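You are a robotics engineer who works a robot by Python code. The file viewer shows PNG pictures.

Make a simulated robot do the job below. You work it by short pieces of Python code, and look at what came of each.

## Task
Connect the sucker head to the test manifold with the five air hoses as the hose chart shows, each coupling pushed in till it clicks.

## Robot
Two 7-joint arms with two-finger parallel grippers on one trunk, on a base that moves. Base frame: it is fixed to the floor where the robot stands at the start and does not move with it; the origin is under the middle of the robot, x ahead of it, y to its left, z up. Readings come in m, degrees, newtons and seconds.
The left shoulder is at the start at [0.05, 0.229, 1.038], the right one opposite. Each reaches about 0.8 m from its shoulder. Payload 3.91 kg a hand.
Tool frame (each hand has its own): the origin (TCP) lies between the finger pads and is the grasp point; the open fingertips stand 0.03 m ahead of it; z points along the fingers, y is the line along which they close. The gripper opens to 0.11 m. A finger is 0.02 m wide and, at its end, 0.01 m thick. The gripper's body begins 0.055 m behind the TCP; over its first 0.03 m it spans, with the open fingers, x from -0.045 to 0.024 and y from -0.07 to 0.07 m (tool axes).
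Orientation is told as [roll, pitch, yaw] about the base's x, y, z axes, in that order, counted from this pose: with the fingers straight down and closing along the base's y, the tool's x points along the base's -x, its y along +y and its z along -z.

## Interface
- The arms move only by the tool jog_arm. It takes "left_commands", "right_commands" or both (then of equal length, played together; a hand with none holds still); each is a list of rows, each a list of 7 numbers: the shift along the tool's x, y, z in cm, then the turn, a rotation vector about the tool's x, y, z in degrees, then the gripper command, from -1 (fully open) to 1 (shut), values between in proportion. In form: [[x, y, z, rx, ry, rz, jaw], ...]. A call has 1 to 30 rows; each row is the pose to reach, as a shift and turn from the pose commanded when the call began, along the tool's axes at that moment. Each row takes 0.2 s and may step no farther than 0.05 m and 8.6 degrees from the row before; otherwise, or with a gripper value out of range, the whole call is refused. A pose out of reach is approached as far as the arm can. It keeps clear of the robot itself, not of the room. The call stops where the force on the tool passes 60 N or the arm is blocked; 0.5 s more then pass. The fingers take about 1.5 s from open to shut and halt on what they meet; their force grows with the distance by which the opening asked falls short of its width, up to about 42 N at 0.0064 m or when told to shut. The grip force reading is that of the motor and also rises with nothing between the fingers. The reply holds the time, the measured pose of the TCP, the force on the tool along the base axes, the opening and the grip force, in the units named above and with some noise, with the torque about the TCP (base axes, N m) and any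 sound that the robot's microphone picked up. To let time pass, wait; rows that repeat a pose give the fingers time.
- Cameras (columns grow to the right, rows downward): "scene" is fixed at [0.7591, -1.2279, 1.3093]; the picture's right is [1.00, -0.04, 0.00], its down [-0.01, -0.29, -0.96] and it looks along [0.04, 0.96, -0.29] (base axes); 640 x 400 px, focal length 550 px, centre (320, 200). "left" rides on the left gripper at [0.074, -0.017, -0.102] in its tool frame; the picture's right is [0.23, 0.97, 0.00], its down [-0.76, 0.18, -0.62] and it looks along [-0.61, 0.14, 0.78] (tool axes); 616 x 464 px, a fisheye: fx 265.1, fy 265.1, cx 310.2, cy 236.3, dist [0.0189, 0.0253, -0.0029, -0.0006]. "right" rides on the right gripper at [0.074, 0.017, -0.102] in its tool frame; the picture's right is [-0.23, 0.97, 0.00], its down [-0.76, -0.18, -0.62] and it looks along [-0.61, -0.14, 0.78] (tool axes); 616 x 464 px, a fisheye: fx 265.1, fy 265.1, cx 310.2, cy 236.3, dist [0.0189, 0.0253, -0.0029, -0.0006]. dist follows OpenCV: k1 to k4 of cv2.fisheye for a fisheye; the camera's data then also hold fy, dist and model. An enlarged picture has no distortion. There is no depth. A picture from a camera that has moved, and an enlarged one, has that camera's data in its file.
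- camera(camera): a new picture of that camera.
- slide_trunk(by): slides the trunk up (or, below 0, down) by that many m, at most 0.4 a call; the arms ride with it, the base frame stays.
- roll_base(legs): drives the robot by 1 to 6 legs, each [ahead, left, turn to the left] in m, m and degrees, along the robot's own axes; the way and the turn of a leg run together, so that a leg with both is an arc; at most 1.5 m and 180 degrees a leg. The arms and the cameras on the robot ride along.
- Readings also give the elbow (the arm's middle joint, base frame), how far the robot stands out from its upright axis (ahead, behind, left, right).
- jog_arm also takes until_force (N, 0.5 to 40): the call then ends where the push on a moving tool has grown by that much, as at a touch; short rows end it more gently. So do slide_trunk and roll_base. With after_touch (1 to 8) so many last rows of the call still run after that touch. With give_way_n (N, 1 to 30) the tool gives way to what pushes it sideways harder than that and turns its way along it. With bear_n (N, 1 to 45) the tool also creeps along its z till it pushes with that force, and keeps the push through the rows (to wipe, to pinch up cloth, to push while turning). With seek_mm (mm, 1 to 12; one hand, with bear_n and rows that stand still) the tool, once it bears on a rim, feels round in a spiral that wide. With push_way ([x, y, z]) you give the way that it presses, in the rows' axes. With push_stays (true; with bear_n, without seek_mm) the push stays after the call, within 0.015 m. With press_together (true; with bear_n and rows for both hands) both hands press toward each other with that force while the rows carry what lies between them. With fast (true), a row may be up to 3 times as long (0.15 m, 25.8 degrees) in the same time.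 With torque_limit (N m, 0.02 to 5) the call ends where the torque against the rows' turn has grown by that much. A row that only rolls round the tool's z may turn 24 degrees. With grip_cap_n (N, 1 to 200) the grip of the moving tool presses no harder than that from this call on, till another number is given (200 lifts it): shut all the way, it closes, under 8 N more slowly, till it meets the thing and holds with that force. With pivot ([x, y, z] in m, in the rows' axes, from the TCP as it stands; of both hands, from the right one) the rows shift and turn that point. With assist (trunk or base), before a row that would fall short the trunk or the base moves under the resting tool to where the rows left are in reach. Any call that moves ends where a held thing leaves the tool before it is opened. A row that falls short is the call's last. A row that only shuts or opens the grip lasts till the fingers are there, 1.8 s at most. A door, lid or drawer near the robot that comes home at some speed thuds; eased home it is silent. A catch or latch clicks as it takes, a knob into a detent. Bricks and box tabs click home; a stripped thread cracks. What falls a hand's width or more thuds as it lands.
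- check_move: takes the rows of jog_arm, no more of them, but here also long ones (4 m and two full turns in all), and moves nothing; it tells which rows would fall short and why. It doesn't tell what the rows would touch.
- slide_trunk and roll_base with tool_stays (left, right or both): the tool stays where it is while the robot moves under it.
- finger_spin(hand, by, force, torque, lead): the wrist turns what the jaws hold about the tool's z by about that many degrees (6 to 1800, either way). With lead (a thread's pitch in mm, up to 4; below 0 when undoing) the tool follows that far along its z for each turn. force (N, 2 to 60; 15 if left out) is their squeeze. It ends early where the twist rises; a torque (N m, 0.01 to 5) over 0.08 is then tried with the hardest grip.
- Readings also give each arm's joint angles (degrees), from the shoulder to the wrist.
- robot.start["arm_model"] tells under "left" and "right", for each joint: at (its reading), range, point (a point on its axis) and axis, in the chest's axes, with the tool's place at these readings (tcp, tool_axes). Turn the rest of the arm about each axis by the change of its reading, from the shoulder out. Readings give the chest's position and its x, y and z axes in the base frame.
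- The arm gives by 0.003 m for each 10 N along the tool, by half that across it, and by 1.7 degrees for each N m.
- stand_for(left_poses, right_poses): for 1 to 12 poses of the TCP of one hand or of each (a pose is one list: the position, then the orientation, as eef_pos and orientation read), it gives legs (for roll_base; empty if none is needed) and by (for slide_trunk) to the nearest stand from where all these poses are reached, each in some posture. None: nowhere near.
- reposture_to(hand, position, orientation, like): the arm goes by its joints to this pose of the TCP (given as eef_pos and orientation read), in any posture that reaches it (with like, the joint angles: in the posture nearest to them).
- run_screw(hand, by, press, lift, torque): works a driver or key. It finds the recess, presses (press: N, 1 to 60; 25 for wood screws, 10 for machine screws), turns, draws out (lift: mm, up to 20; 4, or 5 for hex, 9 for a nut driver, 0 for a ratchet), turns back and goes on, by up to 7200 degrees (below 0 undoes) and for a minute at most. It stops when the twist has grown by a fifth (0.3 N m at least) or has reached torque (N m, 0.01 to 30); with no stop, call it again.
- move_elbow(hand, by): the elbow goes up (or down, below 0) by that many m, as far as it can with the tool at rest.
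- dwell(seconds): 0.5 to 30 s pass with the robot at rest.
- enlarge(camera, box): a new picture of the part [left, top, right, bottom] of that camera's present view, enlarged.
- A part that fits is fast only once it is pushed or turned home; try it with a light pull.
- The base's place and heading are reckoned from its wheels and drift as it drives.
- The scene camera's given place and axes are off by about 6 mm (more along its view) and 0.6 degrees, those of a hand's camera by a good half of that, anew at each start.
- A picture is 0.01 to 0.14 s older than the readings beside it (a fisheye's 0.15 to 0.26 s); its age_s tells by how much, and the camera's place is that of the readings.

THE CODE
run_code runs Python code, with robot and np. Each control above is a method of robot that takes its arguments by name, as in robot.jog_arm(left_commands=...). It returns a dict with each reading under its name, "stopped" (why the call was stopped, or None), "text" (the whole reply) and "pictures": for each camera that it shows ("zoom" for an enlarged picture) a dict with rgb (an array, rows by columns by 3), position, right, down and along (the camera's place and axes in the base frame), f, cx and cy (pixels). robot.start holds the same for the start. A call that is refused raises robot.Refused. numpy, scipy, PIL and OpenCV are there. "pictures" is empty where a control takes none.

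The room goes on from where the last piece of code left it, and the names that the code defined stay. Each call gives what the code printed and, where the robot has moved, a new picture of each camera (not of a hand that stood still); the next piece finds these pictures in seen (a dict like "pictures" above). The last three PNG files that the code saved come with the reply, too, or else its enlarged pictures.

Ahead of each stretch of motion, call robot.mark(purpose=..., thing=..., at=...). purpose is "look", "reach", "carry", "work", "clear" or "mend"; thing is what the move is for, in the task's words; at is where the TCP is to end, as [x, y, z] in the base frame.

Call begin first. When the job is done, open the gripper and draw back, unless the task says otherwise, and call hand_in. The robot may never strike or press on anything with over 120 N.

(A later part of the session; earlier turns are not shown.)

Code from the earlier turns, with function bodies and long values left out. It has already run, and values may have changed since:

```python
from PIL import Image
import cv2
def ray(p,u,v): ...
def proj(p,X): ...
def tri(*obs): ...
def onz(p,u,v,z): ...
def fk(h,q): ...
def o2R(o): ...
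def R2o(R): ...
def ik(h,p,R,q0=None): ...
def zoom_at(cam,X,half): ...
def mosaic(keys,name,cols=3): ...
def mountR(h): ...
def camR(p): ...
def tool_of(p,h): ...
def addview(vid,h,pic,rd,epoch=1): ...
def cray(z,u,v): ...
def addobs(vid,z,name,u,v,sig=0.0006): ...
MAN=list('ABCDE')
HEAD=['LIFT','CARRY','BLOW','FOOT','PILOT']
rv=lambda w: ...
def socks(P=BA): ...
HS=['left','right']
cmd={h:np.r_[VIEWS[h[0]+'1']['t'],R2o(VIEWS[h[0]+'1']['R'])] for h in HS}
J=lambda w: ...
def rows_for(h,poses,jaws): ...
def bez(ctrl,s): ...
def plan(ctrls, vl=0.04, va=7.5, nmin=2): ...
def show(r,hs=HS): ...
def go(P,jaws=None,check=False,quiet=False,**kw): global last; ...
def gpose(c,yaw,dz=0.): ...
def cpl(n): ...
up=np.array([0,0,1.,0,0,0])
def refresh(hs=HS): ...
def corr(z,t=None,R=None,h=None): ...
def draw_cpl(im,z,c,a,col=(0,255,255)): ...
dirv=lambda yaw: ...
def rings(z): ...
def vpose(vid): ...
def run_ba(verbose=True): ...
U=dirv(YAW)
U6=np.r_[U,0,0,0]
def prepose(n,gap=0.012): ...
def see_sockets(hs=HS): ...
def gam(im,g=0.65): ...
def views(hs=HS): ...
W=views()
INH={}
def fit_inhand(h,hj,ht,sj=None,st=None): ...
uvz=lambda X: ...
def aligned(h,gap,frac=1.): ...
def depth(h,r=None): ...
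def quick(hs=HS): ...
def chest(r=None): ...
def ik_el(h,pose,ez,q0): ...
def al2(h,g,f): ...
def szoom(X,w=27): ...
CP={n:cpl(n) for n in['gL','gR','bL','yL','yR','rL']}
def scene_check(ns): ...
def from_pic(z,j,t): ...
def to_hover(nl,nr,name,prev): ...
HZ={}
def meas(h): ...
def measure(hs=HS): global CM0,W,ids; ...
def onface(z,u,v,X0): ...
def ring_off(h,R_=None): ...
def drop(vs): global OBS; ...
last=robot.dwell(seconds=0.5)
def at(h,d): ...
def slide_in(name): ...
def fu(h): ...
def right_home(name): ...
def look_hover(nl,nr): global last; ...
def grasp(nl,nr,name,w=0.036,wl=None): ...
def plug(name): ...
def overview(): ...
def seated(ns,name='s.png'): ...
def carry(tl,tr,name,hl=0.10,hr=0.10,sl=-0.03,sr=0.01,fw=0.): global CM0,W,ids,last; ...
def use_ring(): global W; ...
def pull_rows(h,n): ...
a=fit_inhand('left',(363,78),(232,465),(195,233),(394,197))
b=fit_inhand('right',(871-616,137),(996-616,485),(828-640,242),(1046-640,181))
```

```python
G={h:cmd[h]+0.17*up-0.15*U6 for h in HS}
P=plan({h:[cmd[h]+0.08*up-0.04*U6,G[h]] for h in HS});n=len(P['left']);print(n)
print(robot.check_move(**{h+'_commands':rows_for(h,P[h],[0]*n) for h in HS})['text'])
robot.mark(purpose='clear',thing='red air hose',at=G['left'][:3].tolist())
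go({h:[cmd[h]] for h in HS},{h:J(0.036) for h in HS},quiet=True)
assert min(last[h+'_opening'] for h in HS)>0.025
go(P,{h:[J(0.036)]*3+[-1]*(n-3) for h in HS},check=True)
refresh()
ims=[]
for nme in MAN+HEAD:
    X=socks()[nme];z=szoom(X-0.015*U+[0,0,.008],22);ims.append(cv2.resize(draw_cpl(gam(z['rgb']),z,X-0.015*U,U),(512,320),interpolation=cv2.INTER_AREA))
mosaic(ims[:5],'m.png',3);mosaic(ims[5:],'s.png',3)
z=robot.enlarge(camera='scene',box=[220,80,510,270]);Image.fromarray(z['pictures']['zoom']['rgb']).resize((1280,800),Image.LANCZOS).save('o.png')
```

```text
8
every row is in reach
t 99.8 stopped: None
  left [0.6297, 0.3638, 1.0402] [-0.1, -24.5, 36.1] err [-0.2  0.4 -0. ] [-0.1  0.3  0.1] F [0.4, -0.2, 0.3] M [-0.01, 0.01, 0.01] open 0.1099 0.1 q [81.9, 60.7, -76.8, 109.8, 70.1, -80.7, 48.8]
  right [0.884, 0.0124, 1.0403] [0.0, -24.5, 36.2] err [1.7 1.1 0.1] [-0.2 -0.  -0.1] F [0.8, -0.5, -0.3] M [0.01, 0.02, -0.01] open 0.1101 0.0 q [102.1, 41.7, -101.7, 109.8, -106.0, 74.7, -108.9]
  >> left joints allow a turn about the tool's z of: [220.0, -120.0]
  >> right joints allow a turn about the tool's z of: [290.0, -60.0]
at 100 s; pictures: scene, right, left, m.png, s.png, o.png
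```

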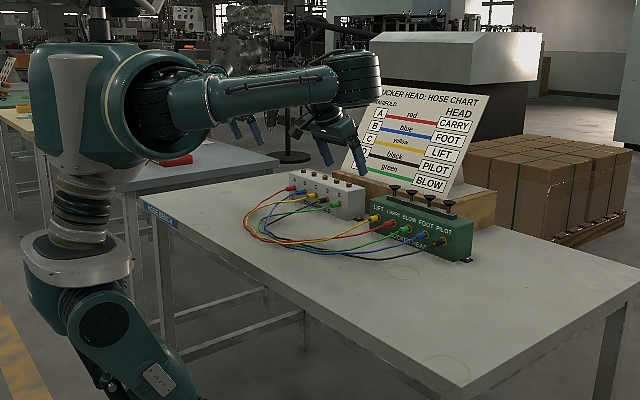

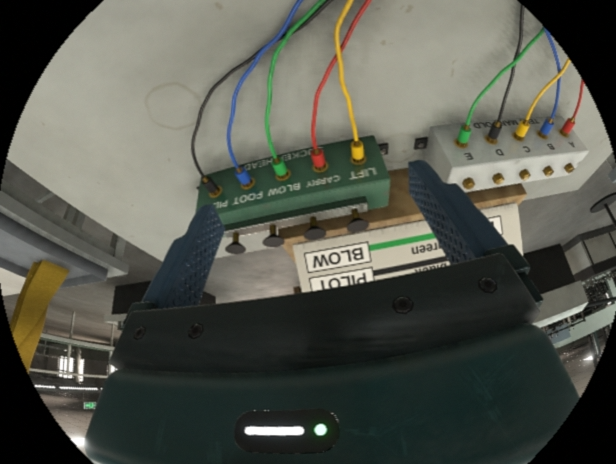

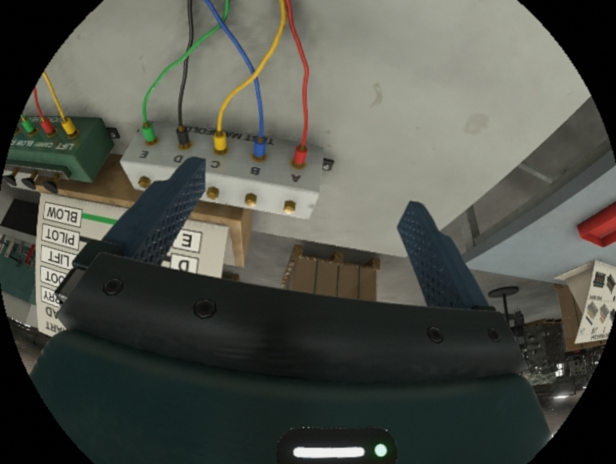

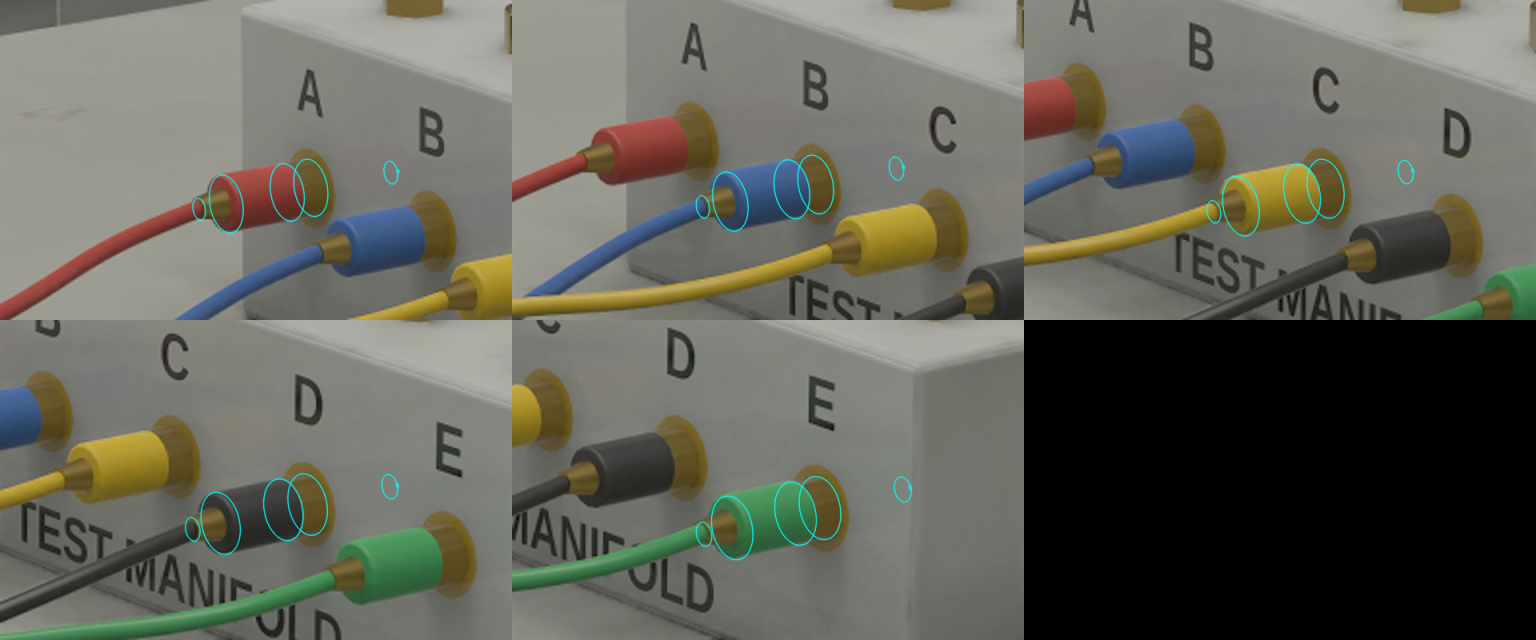

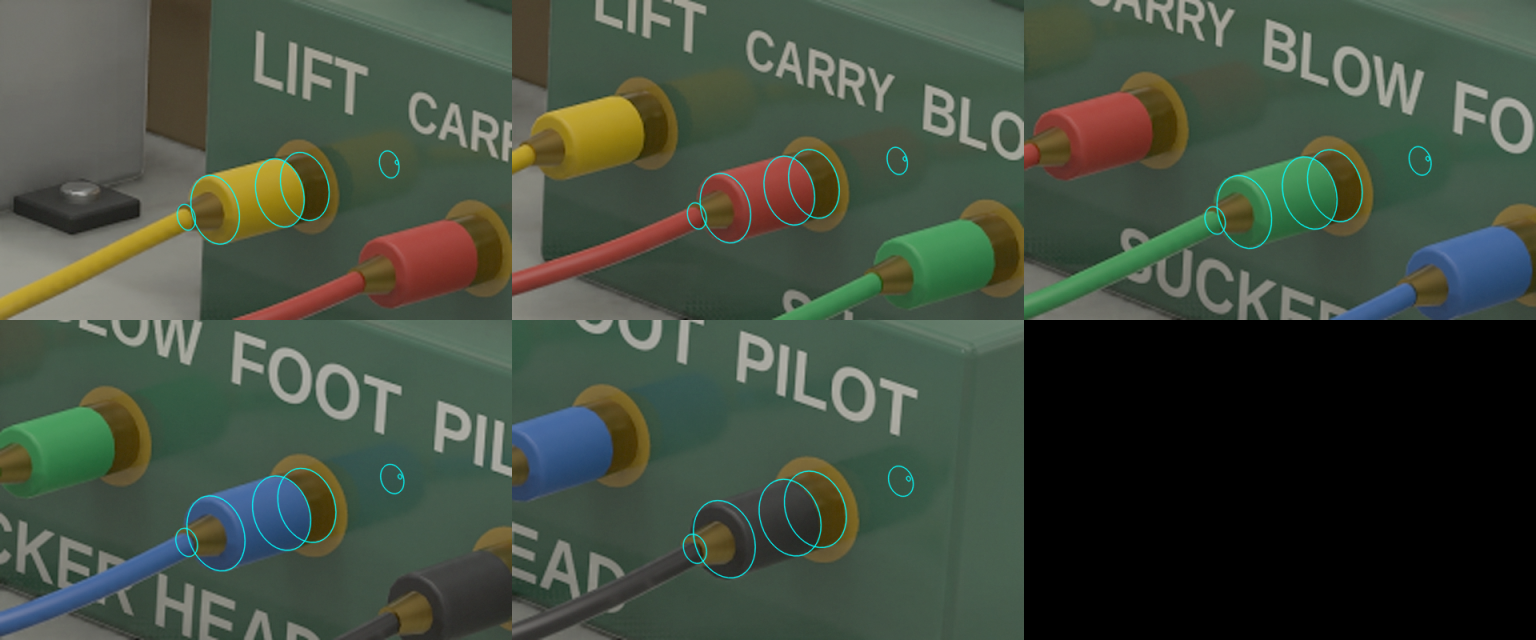

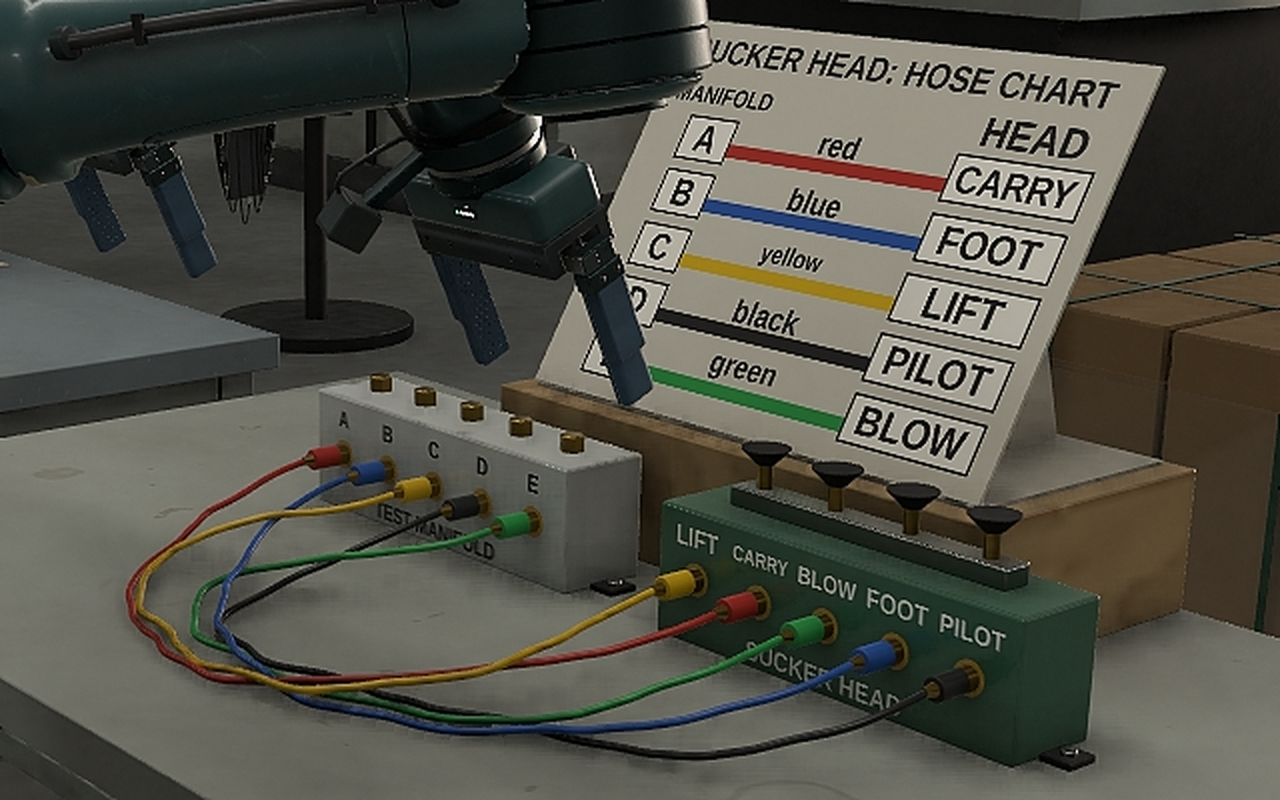

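Request:
hand_in()

```text
Handed in.
```

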